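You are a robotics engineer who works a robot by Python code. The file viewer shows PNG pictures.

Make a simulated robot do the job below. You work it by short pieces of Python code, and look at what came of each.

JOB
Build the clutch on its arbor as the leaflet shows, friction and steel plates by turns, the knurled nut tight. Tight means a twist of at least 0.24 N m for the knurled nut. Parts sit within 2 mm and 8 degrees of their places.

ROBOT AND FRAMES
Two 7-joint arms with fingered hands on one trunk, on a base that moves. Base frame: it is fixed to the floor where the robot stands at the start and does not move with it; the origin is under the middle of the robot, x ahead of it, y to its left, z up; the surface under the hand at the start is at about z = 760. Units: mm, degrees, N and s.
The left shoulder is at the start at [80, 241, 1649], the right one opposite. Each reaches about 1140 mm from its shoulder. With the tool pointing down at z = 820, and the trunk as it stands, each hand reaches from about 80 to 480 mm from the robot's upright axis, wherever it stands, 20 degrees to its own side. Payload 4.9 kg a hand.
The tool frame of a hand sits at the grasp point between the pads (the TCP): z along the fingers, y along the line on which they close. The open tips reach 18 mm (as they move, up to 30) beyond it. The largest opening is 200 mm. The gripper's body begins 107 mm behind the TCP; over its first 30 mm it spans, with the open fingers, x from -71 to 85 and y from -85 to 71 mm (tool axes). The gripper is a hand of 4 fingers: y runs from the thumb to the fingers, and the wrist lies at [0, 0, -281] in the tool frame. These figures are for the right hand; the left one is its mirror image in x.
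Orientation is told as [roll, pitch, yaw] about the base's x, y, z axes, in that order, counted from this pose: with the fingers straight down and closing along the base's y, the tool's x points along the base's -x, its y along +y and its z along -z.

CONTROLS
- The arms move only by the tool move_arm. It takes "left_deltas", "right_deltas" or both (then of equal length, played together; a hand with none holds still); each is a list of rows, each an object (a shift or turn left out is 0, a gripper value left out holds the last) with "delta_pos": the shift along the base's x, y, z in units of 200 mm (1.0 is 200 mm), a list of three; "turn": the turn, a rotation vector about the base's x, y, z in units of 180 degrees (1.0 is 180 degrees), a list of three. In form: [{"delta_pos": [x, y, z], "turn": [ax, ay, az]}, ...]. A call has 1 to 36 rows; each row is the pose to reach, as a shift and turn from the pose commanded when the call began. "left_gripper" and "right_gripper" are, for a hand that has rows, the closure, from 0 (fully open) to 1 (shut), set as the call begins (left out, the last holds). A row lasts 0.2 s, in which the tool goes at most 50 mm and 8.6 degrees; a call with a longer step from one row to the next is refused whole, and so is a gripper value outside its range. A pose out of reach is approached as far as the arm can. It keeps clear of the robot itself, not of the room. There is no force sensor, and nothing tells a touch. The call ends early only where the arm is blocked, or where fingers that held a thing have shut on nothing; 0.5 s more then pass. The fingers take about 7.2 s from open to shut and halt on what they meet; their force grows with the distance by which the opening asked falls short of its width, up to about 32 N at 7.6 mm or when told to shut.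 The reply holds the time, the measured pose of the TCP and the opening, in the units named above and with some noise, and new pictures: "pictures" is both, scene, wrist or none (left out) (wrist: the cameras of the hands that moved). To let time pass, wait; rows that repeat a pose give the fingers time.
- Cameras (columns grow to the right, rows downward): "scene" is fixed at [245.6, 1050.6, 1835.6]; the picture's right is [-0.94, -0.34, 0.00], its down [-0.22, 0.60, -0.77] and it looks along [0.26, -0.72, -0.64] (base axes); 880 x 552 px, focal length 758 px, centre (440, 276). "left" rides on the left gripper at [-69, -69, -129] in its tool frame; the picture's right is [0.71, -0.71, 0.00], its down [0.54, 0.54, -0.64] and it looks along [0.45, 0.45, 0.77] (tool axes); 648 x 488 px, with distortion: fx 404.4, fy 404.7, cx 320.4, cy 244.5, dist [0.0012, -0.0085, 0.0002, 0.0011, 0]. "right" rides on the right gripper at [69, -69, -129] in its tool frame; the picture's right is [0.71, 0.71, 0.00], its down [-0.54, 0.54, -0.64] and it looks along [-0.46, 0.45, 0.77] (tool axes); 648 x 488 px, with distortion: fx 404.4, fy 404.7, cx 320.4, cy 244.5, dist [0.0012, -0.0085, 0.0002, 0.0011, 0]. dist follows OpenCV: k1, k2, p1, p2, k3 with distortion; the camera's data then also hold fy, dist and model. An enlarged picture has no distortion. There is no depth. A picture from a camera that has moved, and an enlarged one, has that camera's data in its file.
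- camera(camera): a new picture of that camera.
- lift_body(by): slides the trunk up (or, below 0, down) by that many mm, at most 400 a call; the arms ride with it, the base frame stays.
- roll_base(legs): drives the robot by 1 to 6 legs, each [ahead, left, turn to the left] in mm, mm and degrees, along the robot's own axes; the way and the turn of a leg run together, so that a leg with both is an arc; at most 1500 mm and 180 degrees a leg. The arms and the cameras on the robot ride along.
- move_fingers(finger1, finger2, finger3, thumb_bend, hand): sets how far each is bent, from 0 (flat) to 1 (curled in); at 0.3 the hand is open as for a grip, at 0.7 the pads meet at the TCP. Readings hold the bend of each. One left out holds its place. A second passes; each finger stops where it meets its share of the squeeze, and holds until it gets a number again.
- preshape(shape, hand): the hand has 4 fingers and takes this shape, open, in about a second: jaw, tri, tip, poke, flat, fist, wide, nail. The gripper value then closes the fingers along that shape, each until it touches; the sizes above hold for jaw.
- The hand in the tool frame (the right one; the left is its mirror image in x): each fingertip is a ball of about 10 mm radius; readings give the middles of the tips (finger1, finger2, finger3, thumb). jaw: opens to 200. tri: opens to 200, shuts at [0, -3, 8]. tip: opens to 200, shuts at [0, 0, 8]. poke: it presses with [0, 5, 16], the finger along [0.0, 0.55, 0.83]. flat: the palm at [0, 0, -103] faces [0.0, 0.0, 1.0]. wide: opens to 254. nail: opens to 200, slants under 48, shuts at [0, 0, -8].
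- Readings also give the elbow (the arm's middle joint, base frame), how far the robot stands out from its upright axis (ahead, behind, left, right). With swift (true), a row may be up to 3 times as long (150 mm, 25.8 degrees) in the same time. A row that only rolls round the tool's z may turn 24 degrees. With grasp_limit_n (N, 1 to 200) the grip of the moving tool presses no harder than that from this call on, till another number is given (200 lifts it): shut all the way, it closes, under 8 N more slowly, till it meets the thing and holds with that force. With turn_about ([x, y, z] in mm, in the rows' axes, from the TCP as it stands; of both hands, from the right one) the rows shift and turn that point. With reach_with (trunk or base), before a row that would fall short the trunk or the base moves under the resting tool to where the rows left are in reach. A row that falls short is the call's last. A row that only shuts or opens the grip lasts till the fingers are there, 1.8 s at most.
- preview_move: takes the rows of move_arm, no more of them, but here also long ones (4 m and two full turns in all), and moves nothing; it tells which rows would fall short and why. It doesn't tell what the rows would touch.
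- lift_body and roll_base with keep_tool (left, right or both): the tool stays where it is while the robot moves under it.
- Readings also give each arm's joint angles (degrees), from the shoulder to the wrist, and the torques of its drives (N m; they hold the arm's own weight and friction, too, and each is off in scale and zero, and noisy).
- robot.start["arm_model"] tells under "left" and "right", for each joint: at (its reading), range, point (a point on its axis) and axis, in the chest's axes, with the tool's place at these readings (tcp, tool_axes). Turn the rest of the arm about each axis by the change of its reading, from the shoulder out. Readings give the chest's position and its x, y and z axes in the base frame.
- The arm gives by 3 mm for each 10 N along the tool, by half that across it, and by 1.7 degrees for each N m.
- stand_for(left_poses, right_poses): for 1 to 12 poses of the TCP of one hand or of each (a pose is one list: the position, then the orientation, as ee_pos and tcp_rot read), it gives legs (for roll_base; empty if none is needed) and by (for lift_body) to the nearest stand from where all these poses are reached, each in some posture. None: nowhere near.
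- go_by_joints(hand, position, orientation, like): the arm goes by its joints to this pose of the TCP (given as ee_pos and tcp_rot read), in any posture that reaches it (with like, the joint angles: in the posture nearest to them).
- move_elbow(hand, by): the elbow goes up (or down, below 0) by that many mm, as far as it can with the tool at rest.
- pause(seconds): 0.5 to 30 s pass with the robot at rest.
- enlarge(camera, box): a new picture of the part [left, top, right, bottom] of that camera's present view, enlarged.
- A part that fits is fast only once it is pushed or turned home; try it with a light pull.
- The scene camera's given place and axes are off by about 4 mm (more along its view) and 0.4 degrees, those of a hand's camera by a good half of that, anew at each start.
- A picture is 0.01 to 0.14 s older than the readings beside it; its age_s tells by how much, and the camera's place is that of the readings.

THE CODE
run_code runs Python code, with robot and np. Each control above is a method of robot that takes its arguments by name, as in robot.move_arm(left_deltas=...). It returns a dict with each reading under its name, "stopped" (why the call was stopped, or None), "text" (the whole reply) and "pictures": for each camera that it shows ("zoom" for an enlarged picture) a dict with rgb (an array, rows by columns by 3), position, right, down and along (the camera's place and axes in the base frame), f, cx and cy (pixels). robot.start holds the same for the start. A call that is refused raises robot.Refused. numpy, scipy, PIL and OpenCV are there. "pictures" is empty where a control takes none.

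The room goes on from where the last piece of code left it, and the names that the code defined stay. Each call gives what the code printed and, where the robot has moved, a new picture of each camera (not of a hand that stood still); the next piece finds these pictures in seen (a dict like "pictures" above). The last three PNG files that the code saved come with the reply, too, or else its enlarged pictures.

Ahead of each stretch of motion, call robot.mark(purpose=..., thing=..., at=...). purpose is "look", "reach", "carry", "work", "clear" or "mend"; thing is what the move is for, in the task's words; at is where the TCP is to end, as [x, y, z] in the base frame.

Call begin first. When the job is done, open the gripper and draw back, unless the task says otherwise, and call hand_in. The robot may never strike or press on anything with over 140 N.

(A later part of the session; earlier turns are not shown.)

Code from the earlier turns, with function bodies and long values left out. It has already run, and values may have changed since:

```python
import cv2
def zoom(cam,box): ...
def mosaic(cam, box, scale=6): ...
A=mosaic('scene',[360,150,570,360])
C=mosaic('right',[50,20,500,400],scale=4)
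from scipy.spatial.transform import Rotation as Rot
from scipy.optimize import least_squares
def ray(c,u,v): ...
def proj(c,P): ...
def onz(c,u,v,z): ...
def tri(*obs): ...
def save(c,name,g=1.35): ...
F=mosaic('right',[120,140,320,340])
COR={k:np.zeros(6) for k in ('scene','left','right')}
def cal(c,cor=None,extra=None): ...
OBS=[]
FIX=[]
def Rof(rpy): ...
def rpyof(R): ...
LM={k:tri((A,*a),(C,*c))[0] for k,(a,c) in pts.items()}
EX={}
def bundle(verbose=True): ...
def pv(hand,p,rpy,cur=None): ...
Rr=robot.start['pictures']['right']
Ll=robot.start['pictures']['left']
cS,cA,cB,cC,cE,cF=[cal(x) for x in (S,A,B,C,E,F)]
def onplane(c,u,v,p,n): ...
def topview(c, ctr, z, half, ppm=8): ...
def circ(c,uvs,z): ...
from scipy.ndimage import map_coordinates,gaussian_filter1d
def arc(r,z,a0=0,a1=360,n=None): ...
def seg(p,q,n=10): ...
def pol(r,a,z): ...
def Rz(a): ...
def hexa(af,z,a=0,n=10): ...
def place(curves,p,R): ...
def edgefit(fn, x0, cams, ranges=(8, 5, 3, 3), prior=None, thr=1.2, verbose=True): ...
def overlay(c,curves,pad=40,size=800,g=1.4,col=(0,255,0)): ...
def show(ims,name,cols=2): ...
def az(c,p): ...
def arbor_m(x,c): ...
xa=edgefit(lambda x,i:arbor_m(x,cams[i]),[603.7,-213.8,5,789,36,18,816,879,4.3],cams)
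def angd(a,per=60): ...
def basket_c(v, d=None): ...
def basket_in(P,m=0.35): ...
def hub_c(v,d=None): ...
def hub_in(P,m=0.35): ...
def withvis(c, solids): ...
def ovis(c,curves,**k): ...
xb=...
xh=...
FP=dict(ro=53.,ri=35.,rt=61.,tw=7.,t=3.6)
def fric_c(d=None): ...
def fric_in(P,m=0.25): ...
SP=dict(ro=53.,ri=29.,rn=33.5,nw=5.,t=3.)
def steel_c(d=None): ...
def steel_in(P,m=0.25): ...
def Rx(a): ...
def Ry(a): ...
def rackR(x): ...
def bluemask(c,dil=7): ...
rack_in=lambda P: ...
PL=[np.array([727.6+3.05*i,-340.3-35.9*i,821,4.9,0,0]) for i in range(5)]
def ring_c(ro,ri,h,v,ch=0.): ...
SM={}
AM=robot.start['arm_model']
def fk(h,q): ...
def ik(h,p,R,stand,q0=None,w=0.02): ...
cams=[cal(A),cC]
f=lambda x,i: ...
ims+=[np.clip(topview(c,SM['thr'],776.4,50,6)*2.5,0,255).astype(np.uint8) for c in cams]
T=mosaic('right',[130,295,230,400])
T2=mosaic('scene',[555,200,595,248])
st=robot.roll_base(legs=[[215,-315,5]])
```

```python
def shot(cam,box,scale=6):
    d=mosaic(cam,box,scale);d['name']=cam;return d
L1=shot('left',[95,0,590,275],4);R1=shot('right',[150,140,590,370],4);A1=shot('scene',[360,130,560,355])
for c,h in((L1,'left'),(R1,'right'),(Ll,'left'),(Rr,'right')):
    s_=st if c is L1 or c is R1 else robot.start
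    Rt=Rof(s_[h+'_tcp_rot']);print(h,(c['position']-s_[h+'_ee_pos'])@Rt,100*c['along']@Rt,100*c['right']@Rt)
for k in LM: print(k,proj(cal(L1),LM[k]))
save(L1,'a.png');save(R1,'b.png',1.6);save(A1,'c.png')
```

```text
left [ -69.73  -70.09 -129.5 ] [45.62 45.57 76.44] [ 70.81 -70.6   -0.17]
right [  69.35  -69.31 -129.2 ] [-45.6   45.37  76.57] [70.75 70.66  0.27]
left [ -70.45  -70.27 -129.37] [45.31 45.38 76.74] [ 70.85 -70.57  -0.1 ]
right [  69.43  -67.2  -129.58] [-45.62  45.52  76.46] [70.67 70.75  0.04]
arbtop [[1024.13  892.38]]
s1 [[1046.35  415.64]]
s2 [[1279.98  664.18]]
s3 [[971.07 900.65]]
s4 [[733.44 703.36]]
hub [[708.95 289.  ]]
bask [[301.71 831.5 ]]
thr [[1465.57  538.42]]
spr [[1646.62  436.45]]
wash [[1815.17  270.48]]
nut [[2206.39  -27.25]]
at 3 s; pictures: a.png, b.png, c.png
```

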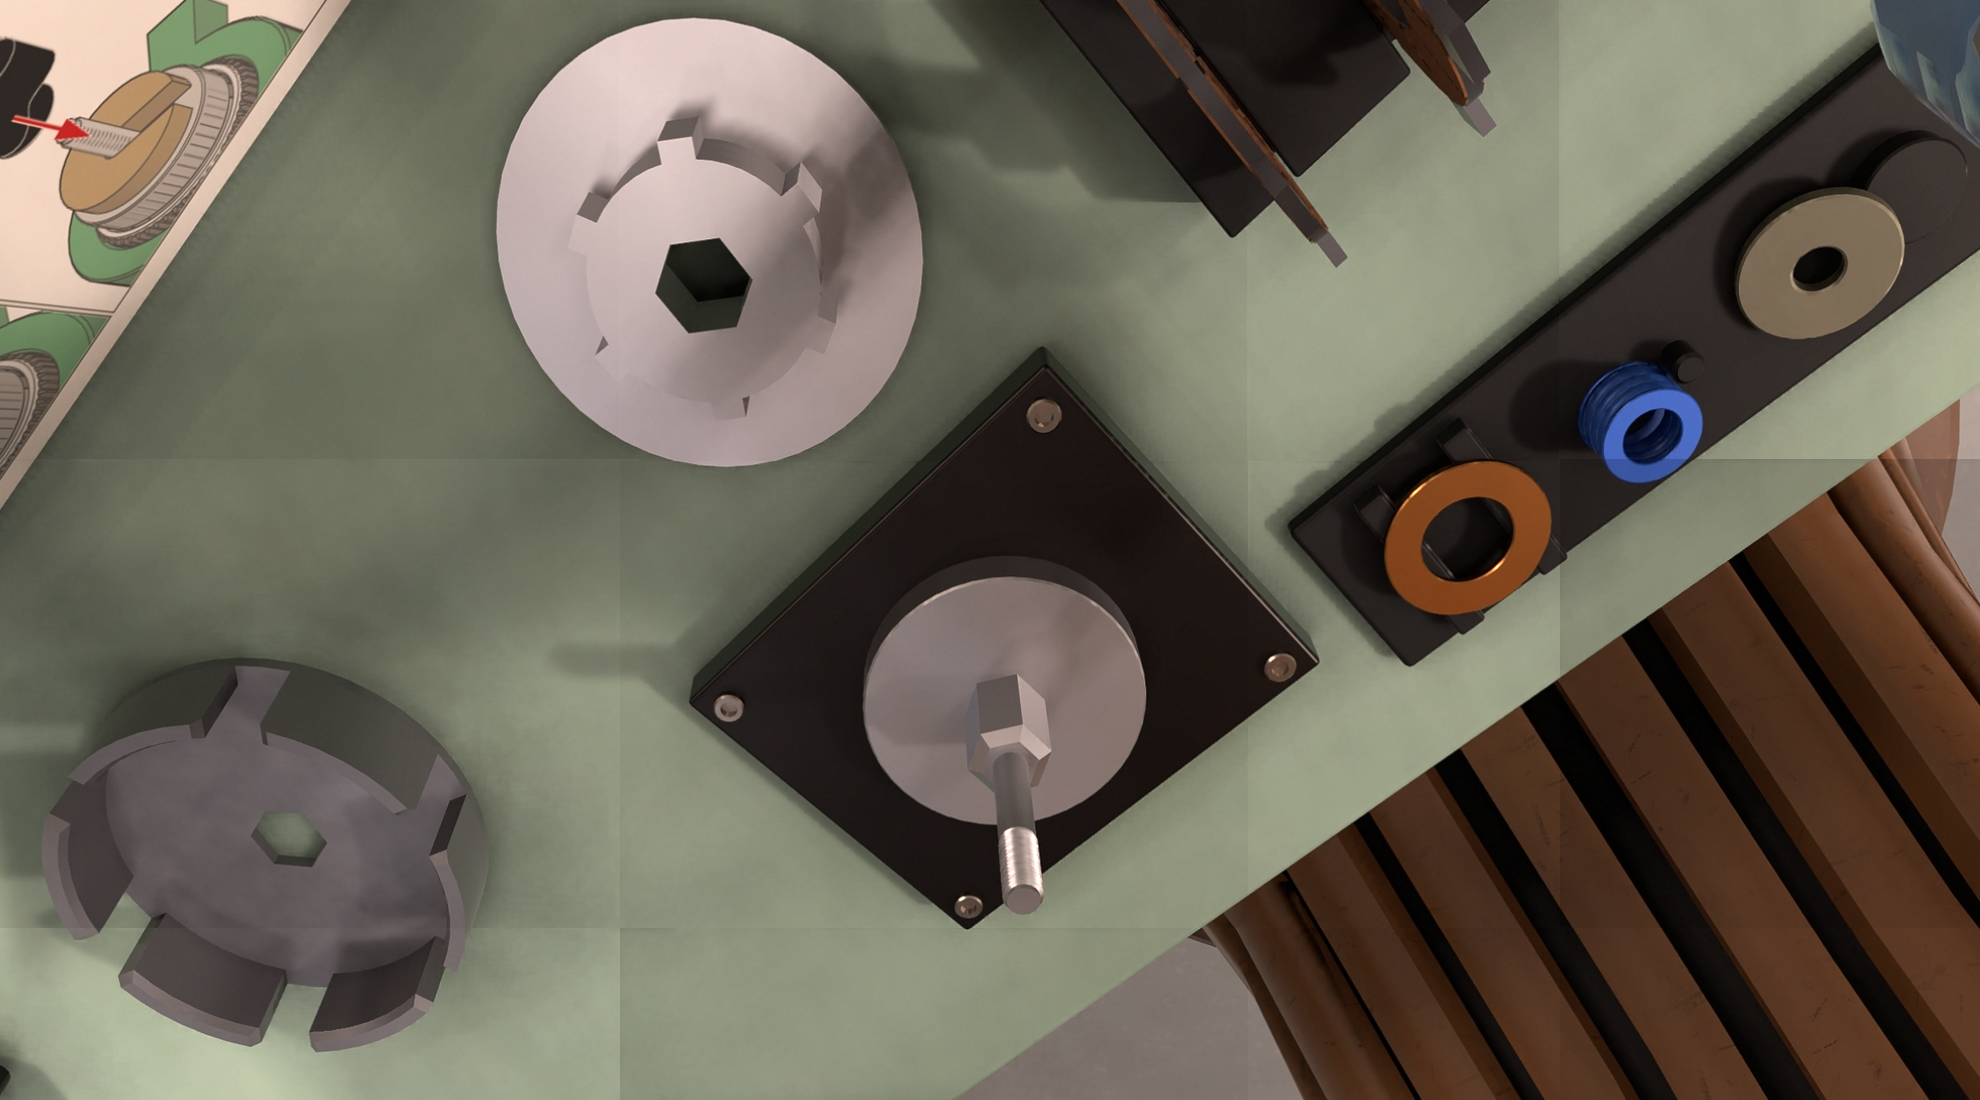

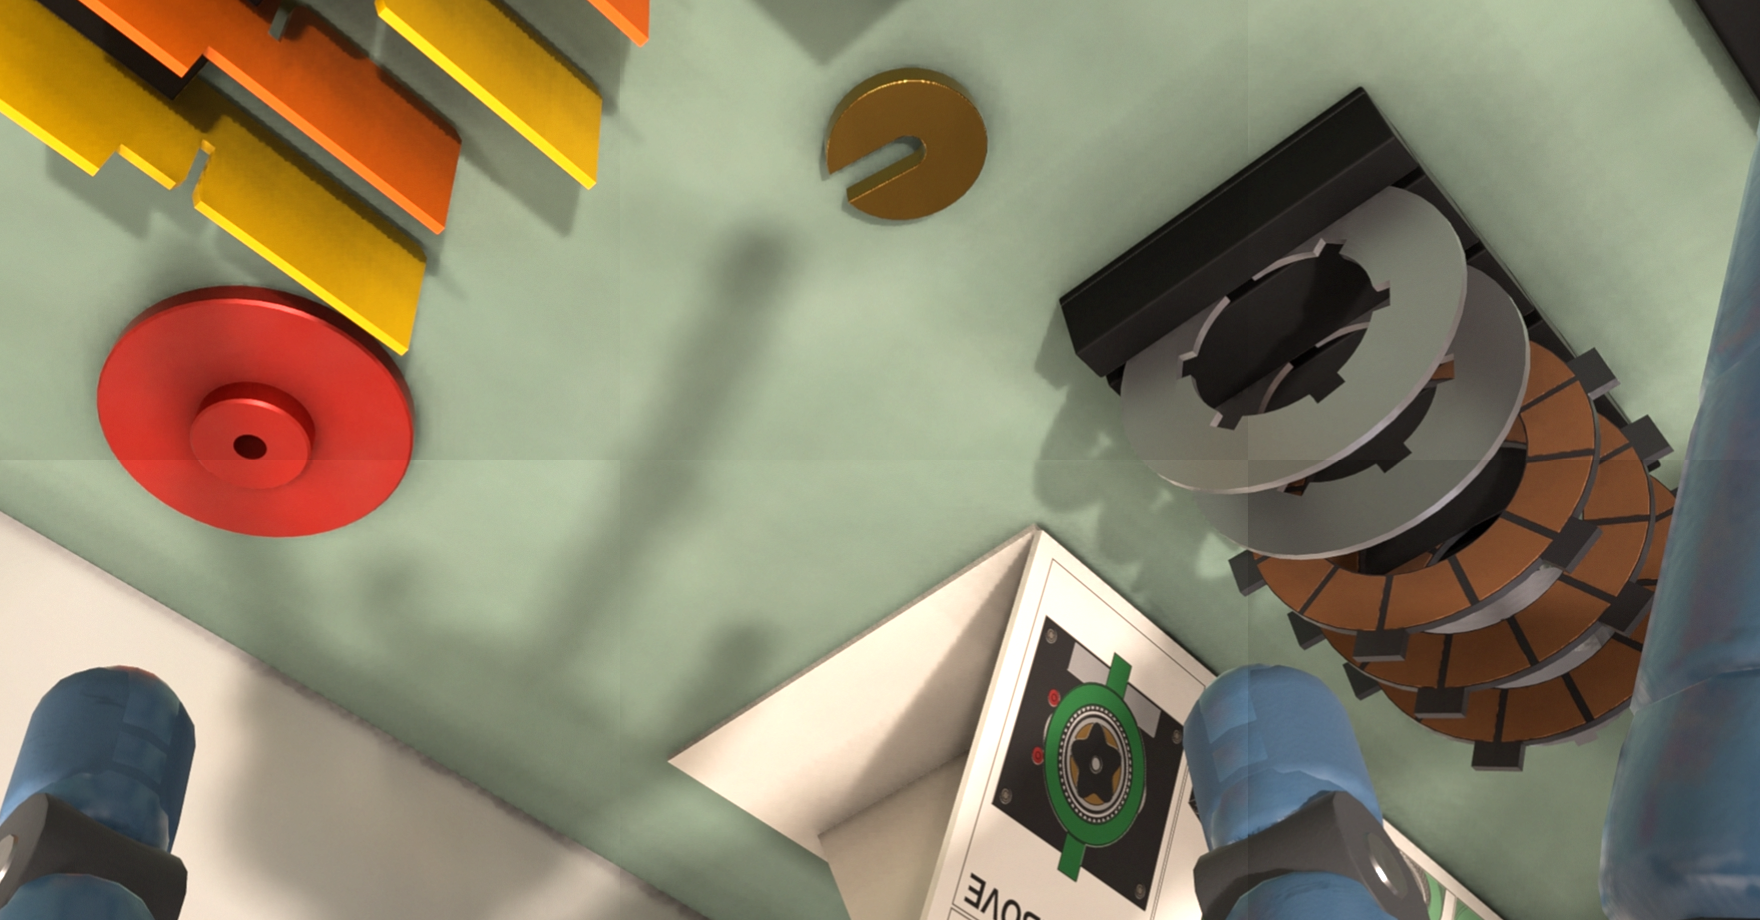

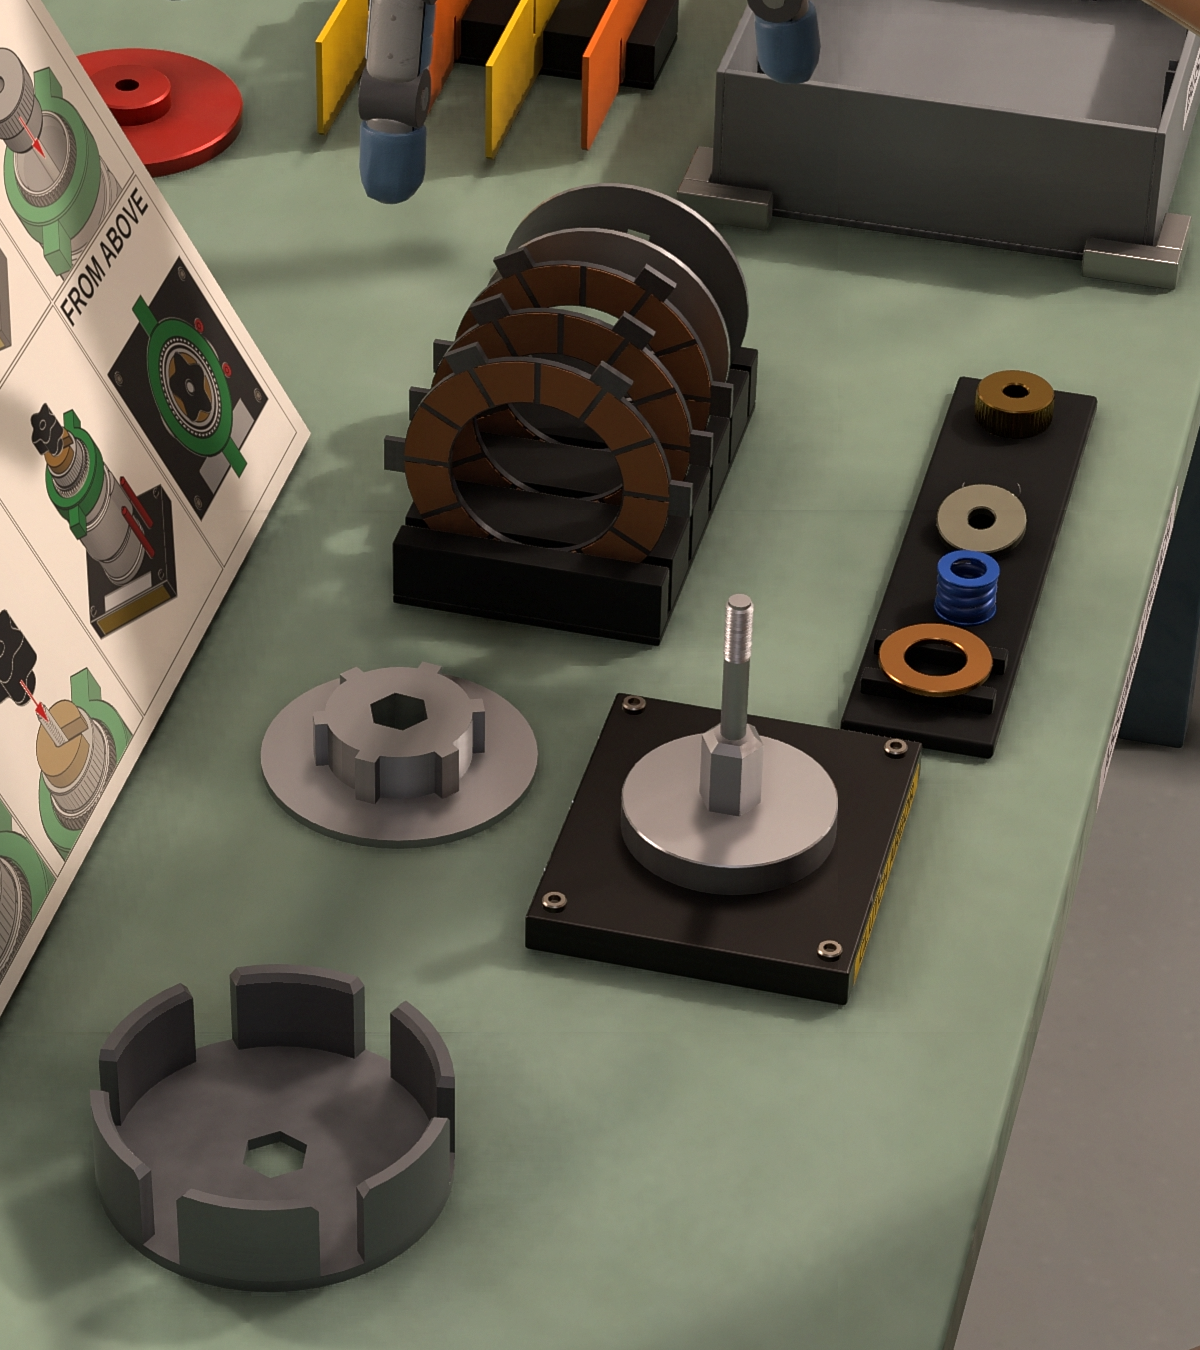

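```python
def lm_curves(k,c):
    # local curves about landmark k, and the solids that hide them
    v=az(c,LM[k])
    if k=='arbtop': return [arc(4.05,0,0,360,40)],[]
    if k[0]=='s' and k[1].isdigit(): return [arc(4.3,0,v+80,v+280,30),arc(4.4,-2,v-70,v+70,20),arc(2.0,0,v-80,v+80,12)],[]
    if k=='disc': return [q-[xa[0],xa[1],xa[3]] for q in arbor_m(xa,c)[:-3]],[]
    if k=='hub': return place(hub_c(v-xh[3]),(0,0,-24),xh[3]),[(hub_in,LM[k]-[0,0,24],xh[3])]
    if k=='bask': return place(basket_c(v-xb[3]),(0,0,-4.8),xb[3]),[(basket_in,LM[k]-[0,0,4.8],xb[3])]
    if k=='wash': return place(ring_c(*SM[k][5:],v),(0,0,0),Rx(SM[k][3])@Ry(SM[k][4])),[]
    if k=='thr': return ring_c(21.9,12.05,3,v)[:2],[]
    if k=='red': return red_c(v),[]
    if k[0]=='p':
        j=int(k[1]);return place(fric_c() if j<3 else steel_c(),(0,0,0),rackR(PL[j])),[(rack_in,(0,0,0),0)]+[((fric_in if i<3 else steel_in),LM['p%d'%i],rackR(PL[i])) for i in INRACK]
    return ring_c(*SM[k][3:],v),[]
RD=dict(rb=20.,rh=5.5,hb=10.,ro=53.,t=8.)
def red_c(v,d=None):
    d=d or RD
    return [arc(d['rb']-.3,0,0,360,70),arc(d['rh'],0,0,360,40),arc(d['rb'],-d['hb'],v-70,v+70,30),arc(d['ro']-.3,-d['hb'],0,360,140),arc(d['ro'],-d['hb']-d['t'],v-65,v+65,50)]
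INRACK=[0,1,2,3,4]
def observe(c,keys,vid,ranges=(8,5,3),add=True,sig=1.0):
    cc=cal(c,extra=EX.get(vid));out=[]
    if 'spr' not in keys: cc['mask']=bluemask(cc)
    for k in keys:
        cs,sol=lm_curves(k,cc);c2=withvis(cc,sol) if sol else cc
        x=edgefit(lambda x,i:place(cs,LM[k]+[x[0],x[1],0] if k[0]!='p' else LM[k]+[x[0],0,x[1]],0),[0,0],[c2],ranges=ranges,verbose=False)
        P=LM[k]+([x[0],x[1],0] if k[0]!='p' else [x[0],0,x[1]])
        uv=proj(cc,P)[0];out.append((c,k,*uv,sig*(1.5 if k[1].isdigit() else 1),vid));print(k,x,end='; ')
    print()
    if add:
        OBS[:]=[o for o in OBS if not(o[5]==vid and o[1] in keys)];OBS.extend(out)
    return out
def bundle(verbose=True):
    names=sorted({o[1] for o in OBS});views=sorted({o[5] for o in OBS if o[5]})
    cams=['scene','left','right']
    x0=np.concatenate([COR[k] for k in cams]+[LM[n] for n in names]+[EX.get(v,np.zeros(6)) for v in views])
    def unpack(x):
        cor={k:x[6*i:6*i+6] for i,k in enumerate(cams)}
        lm={n:x[18+3*i:21+3*i] for i,n in enumerate(names)}
        o=18+3*len(names)
        return cor,lm,{v:x[o+6*i:o+6*i+6] for i,v in enumerate(views)}
    def res(x):
        cor,lm,ex=unpack(x);r=[];cache={}
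        for c,n,u,v,s,vid in OBS:
            if id(c) not in cache: cache[id(c)]=cal(c,cor,ex.get(vid))
            r+=list((proj(cache[id(c)],lm[n])[0]-[u,v])/s)
        for c,P,u,v,s in FIX: r+=list((proj(cal(c,cor),P)[0]-[u,v])/s)
        r+=list(cor['scene']/[.4,.4,.4,4,4,7])
        for k in('left','right'): r+=list(cor[k]/[.22,.22,.22,2,2,3])
        for v in views: r+=list(ex[v]/VS)
        zs=[lm[k][2] for k in('s1','s2','s3','s4')]
        r+=list((np.array(zs)-np.mean(zs))/0.05)
        r+=list((np.mean([lm[k][:2] for k in('s1','s2','s3','s4')],0)-lm['arbtop'][:2])/0.1)
        if 'disc' in lm: r+=list((lm['disc'][:2]-lm['arbtop'][:2])/0.03)+[(lm['hub'][2]-24-lm['bask'][2]+4.9)/0.2]
        r+=list((x[18:18+3*len(names)]-x0[18:18+3*len(names)])/100)
        return np.array(r)
    s=least_squares(res,x0,loss='soft_l1',f_scale=2)
    cor,lm,ex=unpack(s.x);COR.update(cor);LM.update(lm);EX.update(ex)
    print('rms',np.sqrt(np.mean(s.fun**2)).round(2),'max',np.abs(s.fun).max().round(1))
    if verbose:
        cov=np.linalg.inv(s.jac.T@s.jac);sd=np.sqrt(np.diag(cov));c2,l2,_=unpack(sd)
        for k in cams: print(k,COR[k],'+-',c2[k])
        for n in names: print(n,LM[n],'+-',l2[n])
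        for v in views: print(v,EX[v])
VS=np.array([.06,.06,.06,.4,.4,.4])
for k,uv in dict(arbtop=(1023,898),s1=(1044,416),s2=(1280,667),s3=(968,907),s4=(729,708),hub=(703,285),bask=(289,838),thr=(1468,538),spr=(1652,435),wash=(1821,266)).items(): OBS.append((L1,k,*uv,1.5,'l1'))
LM['red']=tri((cal(A1),127,85),(cal(R1),250,446))[0]
OBS+=[(A1,'red',127.5,85.5,1.5,None),(R1,'red',250,446.5,1.5,'r1')]
bundle(False)
LM['disc']=LM['arbtop']-[0,0,89.5]
for j in range(5): LM['p%d'%j]=PL[j][:3]+(LM['hub']-[738.96,-226.59,784.81])
LM['p3']+=[1,0,-1.4]
ks=['arbtop','s1','s2','s3','s4','hub','bask','thr','spr','wash','disc']
observe(A1,ks+['nut','p0','p1','p2','p3','p4'],None);observe(L1,ks,'l1');observe(C,ks+['nut','p0','p1','p2'],'r0');observe(R1,['p1','p2','p3','p4'],'r1',ranges=(12,8,5,3))
bundle()
```

```text
rms 0.3 max 1.5
arbtop [-0.2  -0.73]; s1 [-0.18 -0.67]; s2 [-0.2  -0.25]; s3 [-0.28  0.12]; s4 [-0.41  0.37]; hub [-0.29  0.56]; bask [-0.08 -0.01]; thr [-0.14  0.03]; spr [-0.11 -0.45]; wash [-0.39  0.53]; disc [-0.19  0.23]; nut [-0.29 -0.51]; p0 [-0.17  0.08]; p1 [-0.33  0.01]; p2 [-0.32  0.05]; p3 [-0.46 -0.21]; p4 [-0.25 -0.01]; 
arbtop [-0.95  0.18]; s1 [-0.25  0.01]; s2 [-0.68  0.14]; s3 [-0.64  0.24]; s4 [-0.38  0.38]; hub [-0.38  0.02]; bask [-0.09  0.49]; thr [-0.38  0.45]; spr [-0.57  0.04]; wash [-0.24  0.64]; disc [-0.45  0.12]; 
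arbtop [0.47 1.51]; s1 [0.58 0.83]; s2 [0.23 0.41]; s3 [0.49 1.29]; s4 [1.63 1.9 ]; hub [0.15 0.82]; bask [0.49 1.3 ]; thr [0.17 0.62]; spr [0.3  0.44]; wash [0.06 0.73]; disc [0.1  0.63]; nut [-0.03  0.16]; p0 [-0.21  0.25]; p1 [-0.17  0.07]; p2 [-0.01 -0.09]; 
p1 [ 1.09 -2.42]; p2 [ 1.15 -2.53]; p3 [ 0.36 -0.24]; p4 [ 0.33 -0.48]; 
rms 0.28 max 1.4
scene [-0.03  0.17 -0.19  1.15 -1.19 -2.58] +- [0.1  0.09 0.12 2.35 2.31 3.84]
left [ 0.14  0.18  0.09 -1.14 -0.76  4.05] +- [0.15 0.12 0.11 1.3  1.53 1.33]
right [ 0.03  0.07  0.04 -1.69  0.68 -1.08] +- [0.13 0.12 0.1  1.53 1.43 1.31]
arbtop [ 603.64 -213.43  879.75] +- [0.85 1.39 1.19]
bask [699.38  -1.15 764.83] +- [1.03 1.53 1.44]
disc [ 603.64 -213.43  789.32] +- [0.86 1.39 1.33]
hub [ 739.58 -226.58  783.93] +- [1.01 1.43 1.43]
nut [ 577.13 -524.47  781.23] +- [1.07 1.65 1.51]
p0 [ 725.11 -341.39  821.35] +- [1.1  1.55 1.45]
p1 [ 728.26 -377.29  821.17] +- [1.08 1.55 1.42]
p2 [ 731.37 -413.14  821.19] +- [1.09 1.57 1.41]
p3 [ 733.87 -447.72  816.93] +- [1.11 1.64 1.46]
p4 [ 736.99 -483.36  816.87] +- [1.12 1.64 1.47]
red [1028.35 -631.59  778.85] +- [1.75 1.89 1.99]
s1 [ 659.68 -270.12  779.1 ] +- [0.95 1.44 1.34]
s2 [ 557.93 -278.68  779.1 ] +- [0.9  1.43 1.34]
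s3 [ 547.51 -156.67  779.1 ] +- [0.88 1.43 1.34]
s4 [ 649.57 -148.22  779.1 ] +- [0.94 1.44 1.34]
spr [ 560.11 -386.88  787.81] +- [0.92 1.49 1.32]
thr [ 559.19 -337.72  778.53] +- [0.91 1.46 1.34]
wash [ 567.64 -436.4   777.13] +- [0.96 1.54 1.35]
l1 [-0.02  0.    0.    0.02  0.04 -0.07]
r0 [-0.03 -0.01 -0.01  0.14 -0.14 -0.03]
r1 [ 0.03  0.02  0.01 -0.09  0.09  0.06]
at 3 s; pictures: none, as the robot has not moved
```

```python
OBS[:]=[o for o in OBS if o[1] not in('p3','p4')]
bundle(False)
for j in range(3): PL[j][:3]=LM['p%d'%j]
for j in(3,4): PL[j][:3]=LM['p2']+(j-2)*(LM['p2']-LM['p0'])/2-[0,0,4.6];PL[j][3:5]=[5,0]
ims=[]
for k in(3,4):
    sol=[(rack_in,(0,0,0),0)]+[((fric_in if j<3 else steel_in),PL[j][:3],rackR(PL[j])) for j in range(5)]
    cams=[withvis(c,sol) for c in(cal(A1),cal(F,extra=EX['r0']),cal(R1,extra=EX['r1']))];ks=list(SP)
    f=lambda x,i:place(steel_c(dict(zip(ks,x[6:]))),x[:3],rackR(x))
    x=edgefit(f,np.r_[PL[k],[SP[q] for q in ks]],cams,ranges=(8,5,3,3),prior=[9]*6+[.3]*5);PL[k]=x[:6];LM['p%d'%k]=x[:3]
    ims+=[ovis(c,f(x,i),g=2,size=600) for i,c in enumerate(cams)]
show(ims,'a.png',3)
robot.mark(purpose='reach',thing='thrust washer',at=[559,-338,787])
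st=robot.preshape(shape='tip',hand='right');print(st['text'])
```

```text
rms 0.29 max 1.4
fit [ 734.32 -448.99  815.75    5.01   -0.12   -4.1    53.11   28.64   32.64    4.04    2.67] n [132, 310, 248] med 0.3
fit [ 737.43 -484.88  815.78    4.95   -0.11   -7.75   53.06   28.55   32.62    4.76    2.66] n [178, 339, 317] med 0.26
time_s: 3.5
left_ee_pos: [731.3, -282.1, 1063.4]
left_tcp_rot: [0.1, 0.1, 5.2]
left_finger_gap: 200.0
left_shape: jaw
left_bend: [0.3, 0.3, 0.3, 0.3]
left_fingertips: [[-110.6, -0.3, 8.3], [0.2, 110.7, 7.7], [110.1, 0.0, 8.1], [-0.6, -110.3, 8.0]]
left_joint angles: [-30.3, 7.3, -2.3, 107.3, 0.3, -114.6, 122.8]
left_joint torques: [-0.54, 22.49, -1.27, 11.66, 0.1, 0.17, 0.13]
left_elbow: [379.6, -96.5, 1211.2]
right_ee_pos: [752.7, -738.2, 1054.4]
right_tcp_rot: [0.2, 0.2, 5.0]
right_finger_gap: 199.9
right_shape: tip
right_bend: [0.0, 0.3, 0.0, 0.3]
right_fingertips: [[142.4, 0.2, -9.9], [0.2, 108.8, 7.2], [-143.1, 0.1, -9.4], [-0.4, -109.7, 7.8]]
right_joint angles: [19.2, 3.6, 12.3, 110.9, -0.8, -114.4, -121.9]
right_joint torques: [0.93, 18.56, -0.27, 12.12, -0.2, 0.1, -0.05]
right_elbow: [399.9, -560.2, 1204.8]
trunk travel left (down, up): [-667.0, 173.0]
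robot x, y, heading: [233.7, -303.6, 5.2]
stands out: [635.0, 300.0, 346.0, 603.0]
chest position: [238.0, -305.0, 1648.1]
chest axes: [[0.996, 0.0892, -0.0028], [-0.0892, 0.996, 0.0013], [0.0029, -0.001, 1.0]]
at 3 s; pictures: scene, a.png
```

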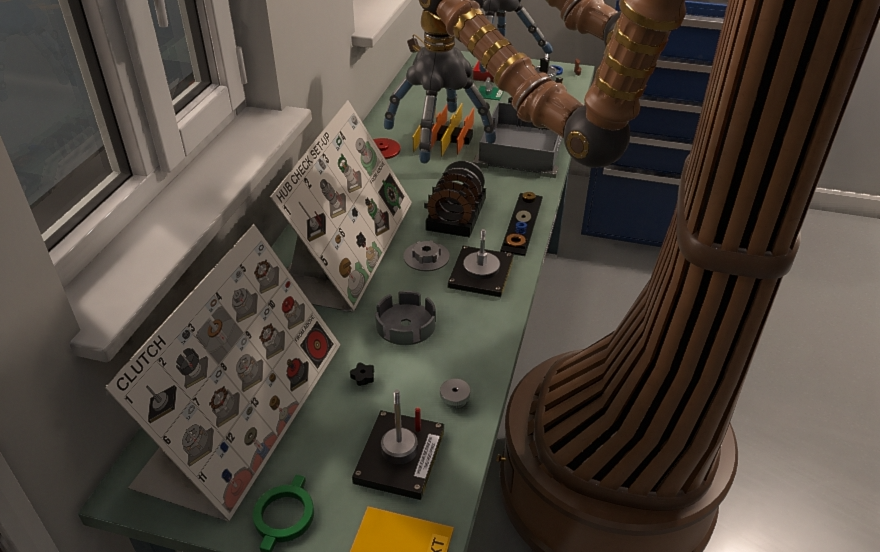

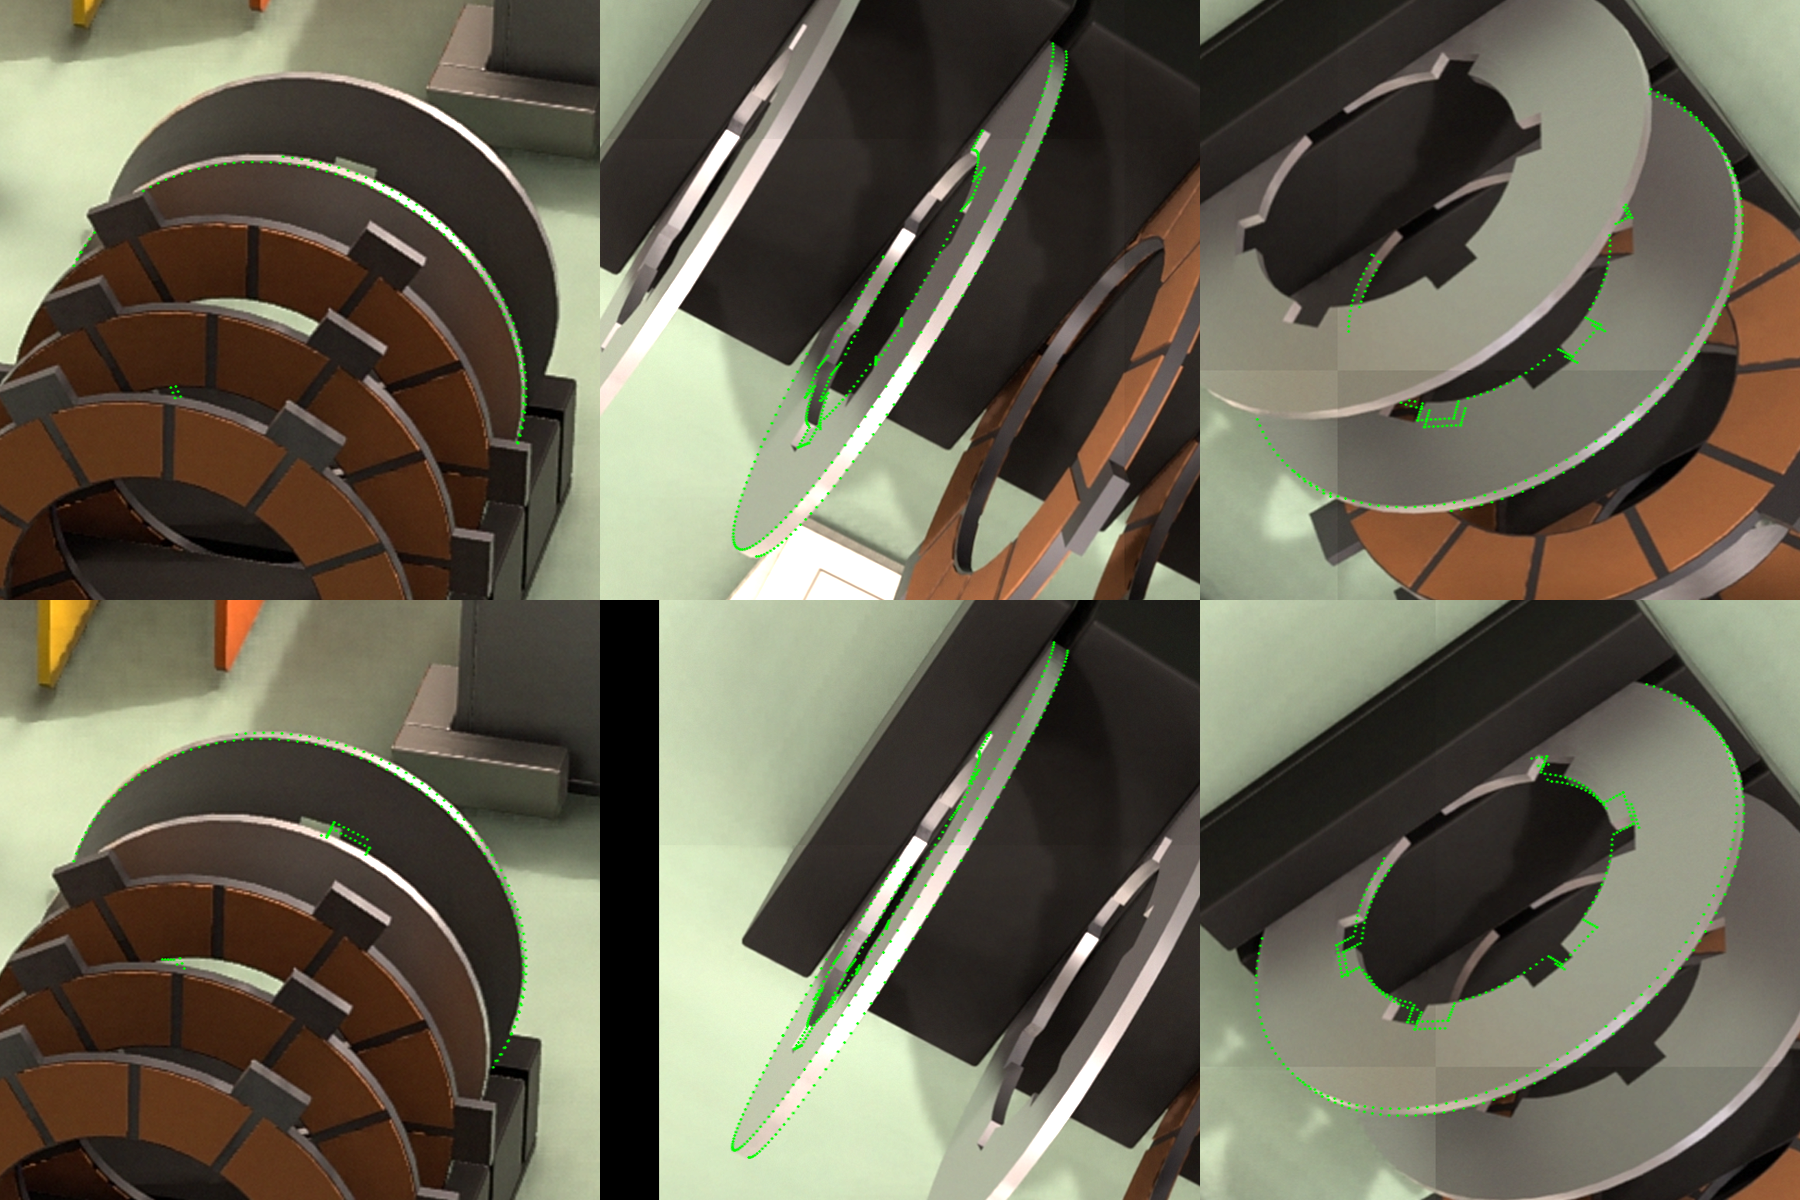

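```python
for k in(3,4):
    PL[k][5]=-29
    sol=[(rack_in,(0,0,0),0)]+[((fric_in if j<3 else steel_in),PL[j][:3],rackR(PL[j])) for j in range(5)]
    cams=[withvis(c,sol) for c in(cal(A1),cal(F,extra=EX['r0']),cal(R1,extra=EX['r1']))];ks=list(SP)
    f=lambda x,i:place(steel_c(dict(zip(ks,x[6:]))),x[:3],rackR(x))
    x=edgefit(f,np.r_[PL[k],[SP[q] for q in ks]],cams,ranges=(8,5,3,3),prior=[9]*6+[.3]*5);PL[k]=x[:6];LM['p%d'%k]=x[:3]
for h,c in(('left',L1),('right',R1)):
    d=robot.camera(camera=h)['pictures'][h]
    print(h,c['position'],d['position'],c['along']*100,d['along']*100,c['right']*100,d['right']*100)
L1b=shot('left',[95,0,590,275],4)
g=lambda c:cv2.cvtColor(c['rgb'],cv2.COLOR_RGB2GRAY).astype(np.float32)
print(cv2.phaseCorrelate(g(L1),g(L1b)))
Lt=shot('left',[130,300,520,420],4);Rt_=shot('right',[130,295,520,415],4)
ims=[]
for c,h in((Lt,'left'),(Rt_,'right')):
    im=c['rgb'].copy();ims.append(np.clip(im*1.5,0,255).astype(np.uint8))
show(ims,'a.png',1)
```

```text
fit [ 734.31 -449.    815.83    4.98   -0.11  -28.94   53.07   28.58   32.68    2.92    2.66] n [150, 354, 280] med 0.29
fit [ 737.45 -484.87  815.79    4.96   -0.1   -25.42   53.05   28.54   33.16    4.41    2.67] n [196, 355, 344] med 0.27
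left [ 805.2 -343.1 1193.2] [ 807.  -344.3 1193.2] [-49.51  41.31 -76.44] [-49.56  41.27 -76.42] [-63.99 -76.84  -0.08] [-64.12 -76.73   0.15]
right [ 688.6 -810.9 1186.8] [ 692.1 -814.2 1185. ] [ 41.33  49.29 -76.57] [ 41.07  49.35 -76.66] [-76.64  64.23  -0.02] [-76.76  64.09   0.14]
((0.48196039422589365, 13.236492473503745), 0.35530680057779945)
at 3 s; pictures: a.png
```

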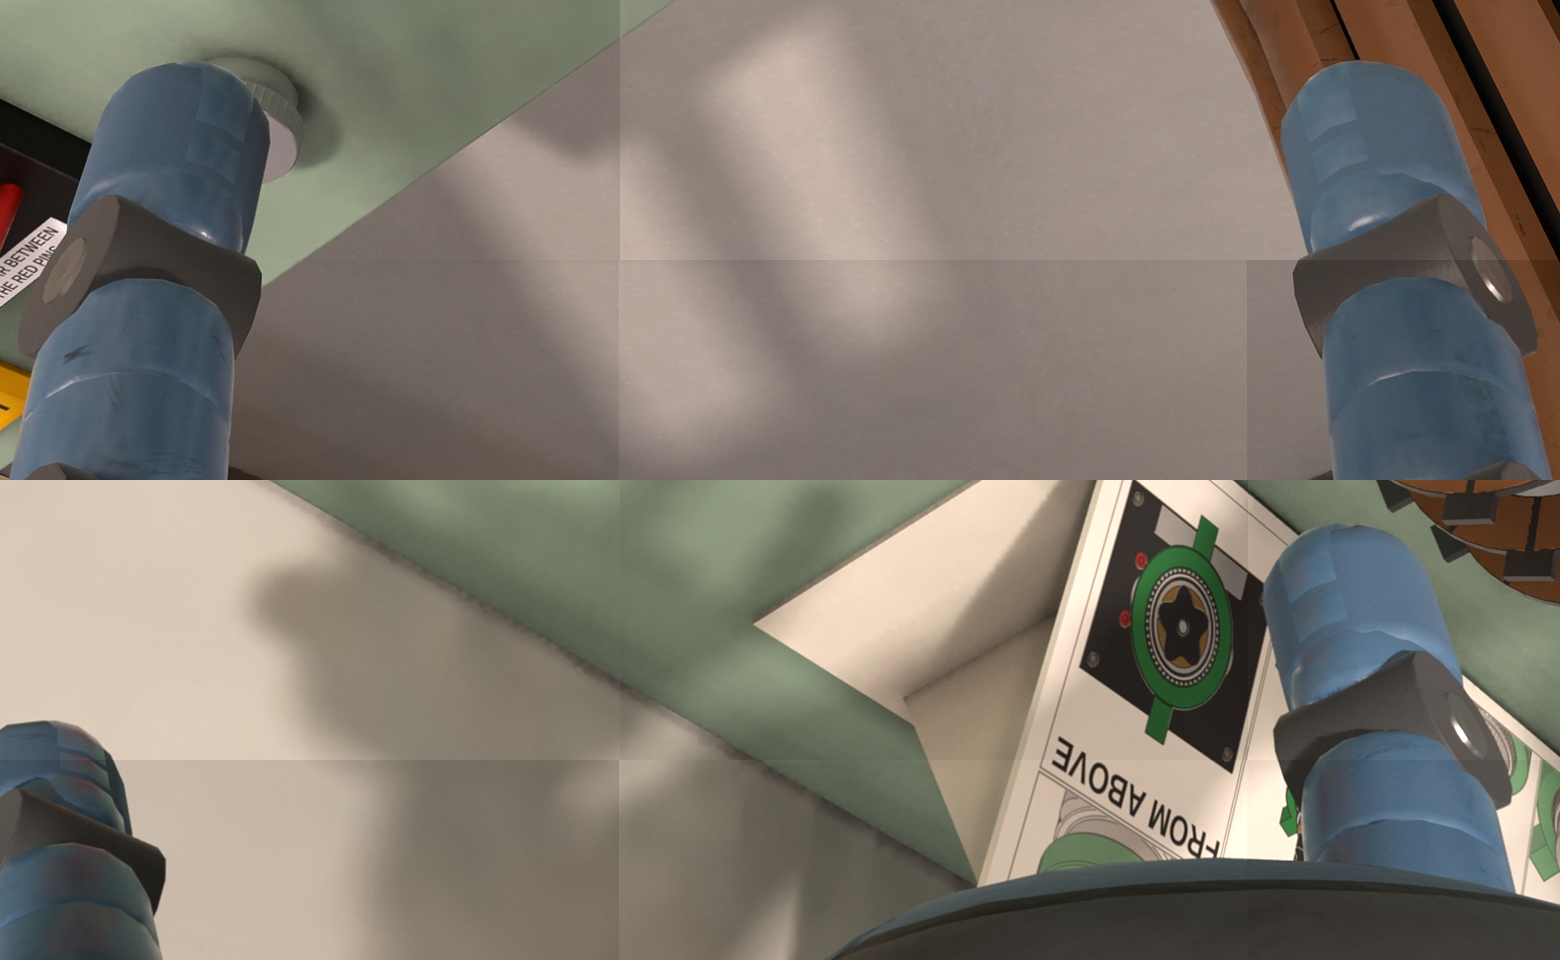

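```python
R1b=shot('right',[150,140,590,370],4)
OBS[:]=[o for o in OBS if o[5] not in('l1','r1')]
ks=['arbtop','s1','s2','s3','s4','hub','bask','thr','spr','wash','disc']
def camfit(c,keys,e0=None,ranges=(16,10,6,3),extra_curves=None):
    # pose of a camera against the static world model; returns the 'extra' correction
    e=np.zeros(6) if e0 is None else np.array(e0,float)
    for rg in ranges:
        cc=cal(c,extra=e);cs=[];sol=[]
        for k in keys:
            a,b=lm_curves(k,cc);cs+=place(a,LM[k],0);sol+=b
        if extra_curves: cs+=extra_curves
        if sol: cc=withvis(cc,sol)
        cc['mask']=bluemask(cc)
        p=cc['position']
        x=edgefit(lambda x,i:[(q-p-x[3:])@Rot.from_rotvec(np.radians(x[:3])).as_matrix()+p for q in cs],np.zeros(6),[cc],ranges=(rg,),prior=[.3,.3,.3,2,2,2],verbose=(rg==ranges[-1]))
        e=e+x
    return e
COR['left'][:]=0
EX['l2']=camfit(L1b,ks);print(EX['l2'])
EX['r2']=camfit(R1b,['p1','p2','p4']);print(EX['r2'])
observe(L1b,ks,'l2',ranges=(4,3));observe(R1b,['p0','p1','p2','p3','p4'],'r2',ranges=(5,3));observe(A1,['p3','p4'],None,ranges=(4,3))
OBS[:]=[o for o in OBS if o[1]!='red']
bundle()
for j in range(5): PL[j][:3]=LM['p%d'%j]
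def faceview(c,p,R,half=65,ppm=6,z=0):
    n=int(2*half*ppm);g=(np.arange(n)+.5)/ppm-half
    X,Y=np.meshgrid(g,-g);P=np.stack([X.ravel(),Y.ravel(),np.full(X.size,z)],1)@R.T+p
    uv=proj(c,P).reshape(n,n,2).astype(np.float32)-0.5
    return cv2.remap(c['rgb'],uv[...,0],uv[...,1],cv2.INTER_CUBIC)
show([np.clip(faceview(cal(R1b,extra=EX['r2']),PL[k][:3],Rz(5)@Rx(90))*1.6,0,255).astype(np.uint8) for k in(3,4)],'a.png')
```

```text
fit [ 0.02  0.07  0.    0.47 -0.07 -0.24] n [1980] med 0.38
[-0.15 -0.08  0.15 -1.06  1.58 -4.5 ]
fit [-0.02 -0.04 -0.01 -0.34  0.27  0.05] n [965] med 0.4
[ 0.17 -0.05 -0.03 -1.11  1.08 -0.27]
arbtop [-0.08 -0.06]; s1 [0.24 0.11]; s2 [0.17 0.08]; s3 [-0.01 -0.17]; s4 [-0.1  -0.05]; hub [-0.02 -0.02]; bask [ 0.01 -0.01]; thr [0.12 0.09]; spr [0.11 0.03]; wash [0.17 0.06]; disc [-0.02  0.01]; 
p0 [ 0.03 -0.19]; p1 [-0.    0.01]; p2 [ 0.02 -0.09]; p3 [0.01 0.04]; p4 [-0.03  0.08]; 
p3 [-0.11  0.38]; p4 [0.13 0.26]; 
rms 0.32 max 1.4
scene [-0.07  0.2  -0.19  0.26 -1.98 -4.43] +- [0.1  0.1  0.13 2.39 2.43 3.97]
left [ 0.13  0.13 -0.03 -0.73 -1.38  4.17] +- [0.15 0.12 0.11 1.28 1.58 1.37]
right [ 0.03  0.09  0.1  -1.52  0.99 -1.87] +- [0.13 0.12 0.1  1.54 1.45 1.35]
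arbtop [ 603.52 -213.12  879.7 ] +- [0.9  1.4  1.22]
bask [699.44  -0.73 764.53] +- [1.1  1.54 1.47]
disc [ 603.52 -213.12  789.07] +- [0.9  1.4  1.36]
hub [ 739.61 -226.39  783.62] +- [1.05 1.45 1.46]
nut [ 576.87 -524.68  780.7 ] +- [1.09 1.67 1.55]
p0 [ 725.19 -341.44  820.86] +- [1.09 1.56 1.46]
p1 [ 728.28 -377.33  820.78] +- [1.09 1.57 1.45]
p2 [ 731.43 -413.27  820.73] +- [1.1  1.59 1.45]
p3 [ 734.34 -449.45  815.55] +- [1.12 1.65 1.5 ]
p4 [ 737.54 -485.24  815.44] +- [1.13 1.66 1.52]
s1 [ 659.6  -269.89  778.84] +- [0.98 1.45 1.37]
s2 [ 557.74 -278.43  778.84] +- [0.93 1.45 1.37]
s3 [ 547.33 -156.26  778.85] +- [0.92 1.44 1.37]
s4 [ 649.51 -147.87  778.84] +- [0.98 1.45 1.37]
spr [ 559.83 -386.8   787.5 ] +- [0.96 1.5  1.35]
thr [ 558.93 -337.56  778.23] +- [0.94 1.47 1.37]
wash [ 567.33 -436.42  776.77] +- [0.99 1.56 1.38]
l2 [-0.01 -0.    0.01  0.02  0.02 -0.08]
r0 [-0.06  0.   -0.02  0.12 -0.22 -0.15]
r2 [ 0.07  0.01  0.02 -0.09  0.18  0.21]
at 3 s; pictures: a.png
```

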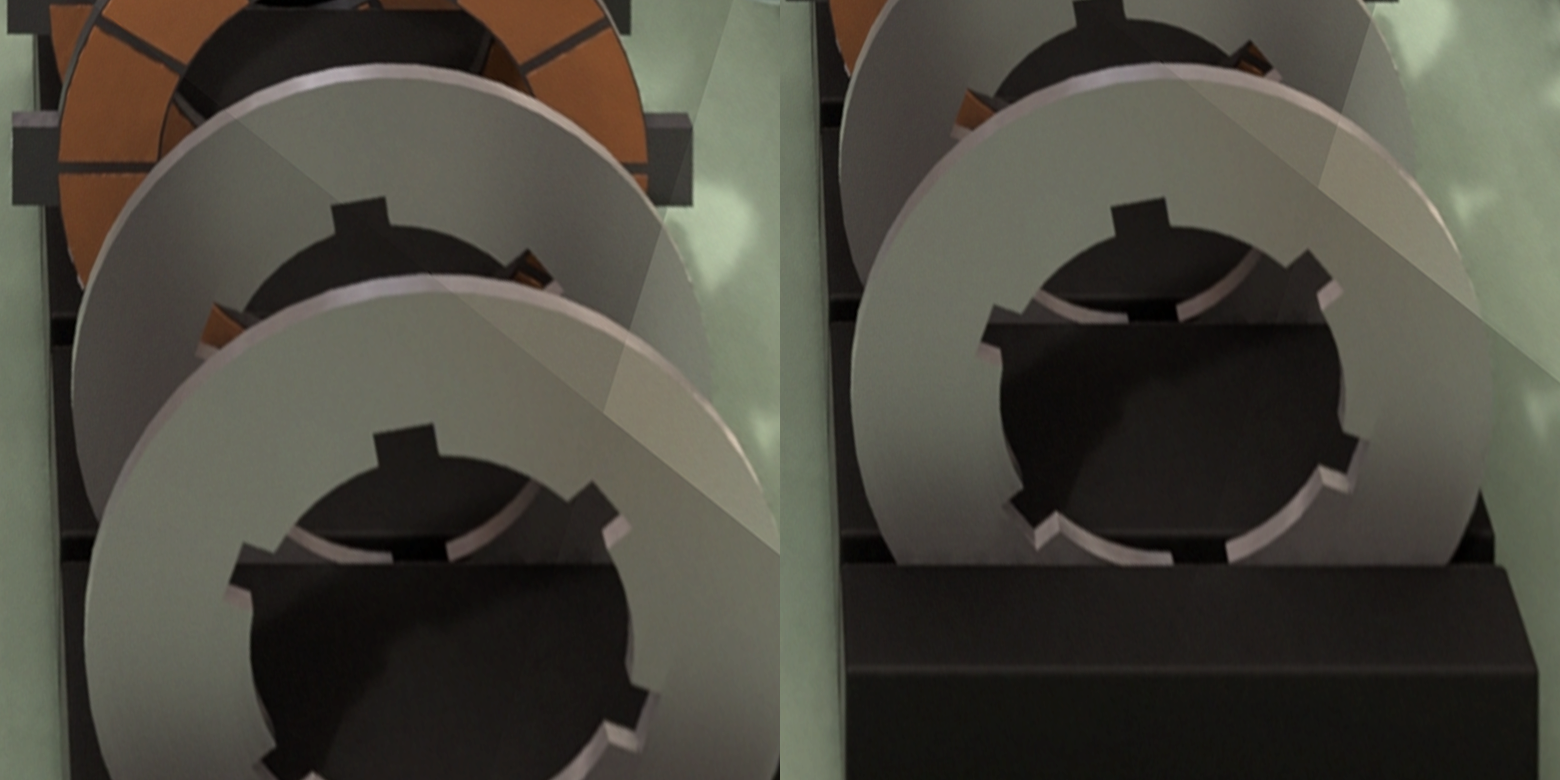

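```python
from scipy.spatial.transform import Slerp
for k in(3,4): PL[k][5]=-21
SP.update(ro=53.,ri=28.55,rn=33.05,nw=4.55,t=2.55)
CMD={h:(np.array(st[h+'_ee_pos']),Rof([0,0,5.15])) for h in('left','right')}
def dense(h,wps,blend=25):
    ps=[CMD[h][0]]+[np.array(w[0],float) for w in wps];Rs=[CMD[h][1]]+[w[1] for w in wps]
    Ls=[max(np.linalg.norm(ps[i+1]-ps[i]),np.degrees(Rot.from_matrix(Rs[i+1]@Rs[i].T).magnitude())*50/8.6,1e-3) for i in range(len(wps))]
    u=np.r_[0,np.cumsum(Ls)];n=max(int(u[-1]),20);s=np.linspace(0,u[-1],n)
    P=np.stack([np.interp(s,u,np.array(ps)[:,k]) for k in range(3)],1)
    Q=Slerp(u,Rot.from_matrix(Rs))(s).as_quat()
    for i in range(1,n):
        if Q[i]@Q[i-1]<0: Q[i]*=-1
    X=np.hstack([P,Q])
    if blend and len(wps)>1:
        m=n-1;Xp=np.vstack([2*X[0]-X[m:0:-1],X,2*X[-1]-X[-2::-1]])
        X=gaussian_filter1d(Xp,blend/2*n/u[-1],axis=0)[m:m+n]
    return X,u[-1]
def prof(n,a=0.25):
    t=np.linspace(0,1,1001);v=np.minimum(1,np.minimum(t,1-t)/a+0.15);s=np.r_[0,np.cumsum((v[1:]+v[:-1])/2)];s/=s[-1]
    return np.interp(np.arange(1,n+1)/n,t,s)
def rows_for(h,X,n):
    s=prof(n)*(len(X)-1);Y=np.stack([np.interp(s,np.arange(len(X)),X[:,k]) for k in range(7)],1)
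    return [(y[:3],Rot.from_quat(y[3:]).as_matrix()) for y in Y]
def todelta(h,poses):
    p0,R0_=CMD[h]
    return [{'delta_pos':[float(v) for v in (p-p0)/200],'turn':[float(v) for v in Rot.from_matrix(R@R0_.T).as_rotvec()/np.pi]} for p,R in poses]
def brief(s,hs=('left','right')):
    print('t',s['time_s'],'stopped',s['stopped'],'chest',s['chest position'])
    for h in hs: print(h,'pos',s[h+'_ee_pos'],'cmd',CMD[h][0],'rot',s[h+'_tcp_rot'],'gap',s[h+'_finger_gap'],'\n   tips',s[h+'_fingertips'],'bend',s[h+'_bend'],'\n   q',s[h+'_joint angles'],'tq',s[h+'_joint torques'],'elbow',s[h+'_elbow'])
    ex=[l for l in s['text'].split('\n') if not l.startswith(('left_','right_','time_s','trunk travel','robot x','stands','chest'))]
    if ex: print(ex)
def play(poses,gap={},quiet=False,**kw):
    global st
    n=len(next(iter(poses.values())))
    for i in range(0,n,36):
        a={h+'_deltas':todelta(h,p[i:i+36]) for h,p in poses.items()}
        if i==0:
            for h,g in gap.items():
                if g is not None: a[h+'_gripper']=float(np.clip(1-g/200,0,1))
        st=robot.move_arm(**a,**kw)
        for h,p in poses.items(): CMD[h]=p[i:i+36][-1]
        if st['stopped']: brief(st,poses);raise RuntimeError('stopped: '+str(st['stopped']))
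    if not quiet: brief(st,poses)
def go(left=None,right=None,lg=None,rg=None,speed=44,n=1,hold=0,blend=25,preview=False,quiet=False,**kw):
    W={h:dense(h,w,blend) for h,w in(('left',left),('right',right)) if w is not None}
    Lm=max(v[1] for v in W.values())
    while np.diff(np.r_[0,prof(n)]).max()*Lm>speed: n+=1
    poses={h:rows_for(h,v[0],n) for h,v in W.items()}
    for h in poses: poses[h]+=[poses[h][-1]]*hold
    if preview:
        k=int(np.ceil(len(poses[h])/36))
        print(n,'rows',robot.preview_move(**{h+'_deltas':todelta(h,p[::-k][::-1]) for h,p in poses.items()})['text']);return
    play(poses,{'left':lg,'right':rg},quiet,**kw)
def Y(a): return Rof([0,0,a])
lw=[((699.4,-0.7,930),Y(-1.35)),((699.4,-0.7,835),Y(-1.35))]
rw=[((559,-360,950),Y(-85)),((558.9,-337.6,900),Y(-85)),((558.9,-337.6,820),Y(-85))]
go(left=lw,right=rw,n=26,preview=True)
robot.mark(purpose='reach',thing='basket and thrust washer',at=[559,-338,820])
go(left=lw,right=rw,lg=144,rg=53,n=26)
```

```text
26 rows every row is in reach
left fingertips at the last pose, as now bent (base frame): [[808.0, -2.0, 827.0], [700.0, 111.0, 828.0], [588.0, 4.0, 828.0], [695.0, -109.0, 827.0]]
right fingertips at the last pose, as now bent (base frame): [[546.0, -194.0, 833.0], [667.0, -327.0, 815.0], [570.0, -479.0, 832.0], [448.0, -346.0, 814.0]]
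t 9.8 stopped None chest [236.8, -302.1, 1649.5]
left pos [698.9, 0.6, 837.2] cmd [699.4  -0.7 835. ] rot [0.0, 0.1, -1.3] gap 142.5 
   tips [[-82.2, 0.0, 8.1], [0.4, 82.4, 8.3], [80.7, 0.1, 7.6], [-0.1, -82.3, 9.7]] bend [0.41, 0.41, 0.41, 0.42] 
   q [-12.8, -5.2, 14.0, 89.3, 1.3, -84.3, 82.2] tq [-0.56, 13.46, -0.97, 12.16, 0.33, 0.18, 0.08] elbow [294.1, -43.9, 1201.8]
right pos [558.3, -338.7, 825.1] cmd [ 558.9 -337.6  820. ] rot [-0.1, 0.0, -85.2] gap 53.5 
   tips [[139.3, 0.0, -8.2], [0.3, 35.8, 7.9], [-143.1, 0.1, -9.4], [0.4, -35.8, 7.3]] bend [0.0, 0.59, 0.0, 0.59] 
   q [4.2, -22.1, -25.2, 99.6, -9.4, -79.4, 21.4] tq [0.02, 1.44, -2.53, 11.33, -0.21, 0.11, -0.07] elbow [198.6, -522.6, 1219.3]
["left joints allow a turn about the tool's z of: [250.0, -90.0]", "right joints allow a turn about the tool's z of: [10.0, -220.0]"]
at 10 s; pictures: scene, right, left
```

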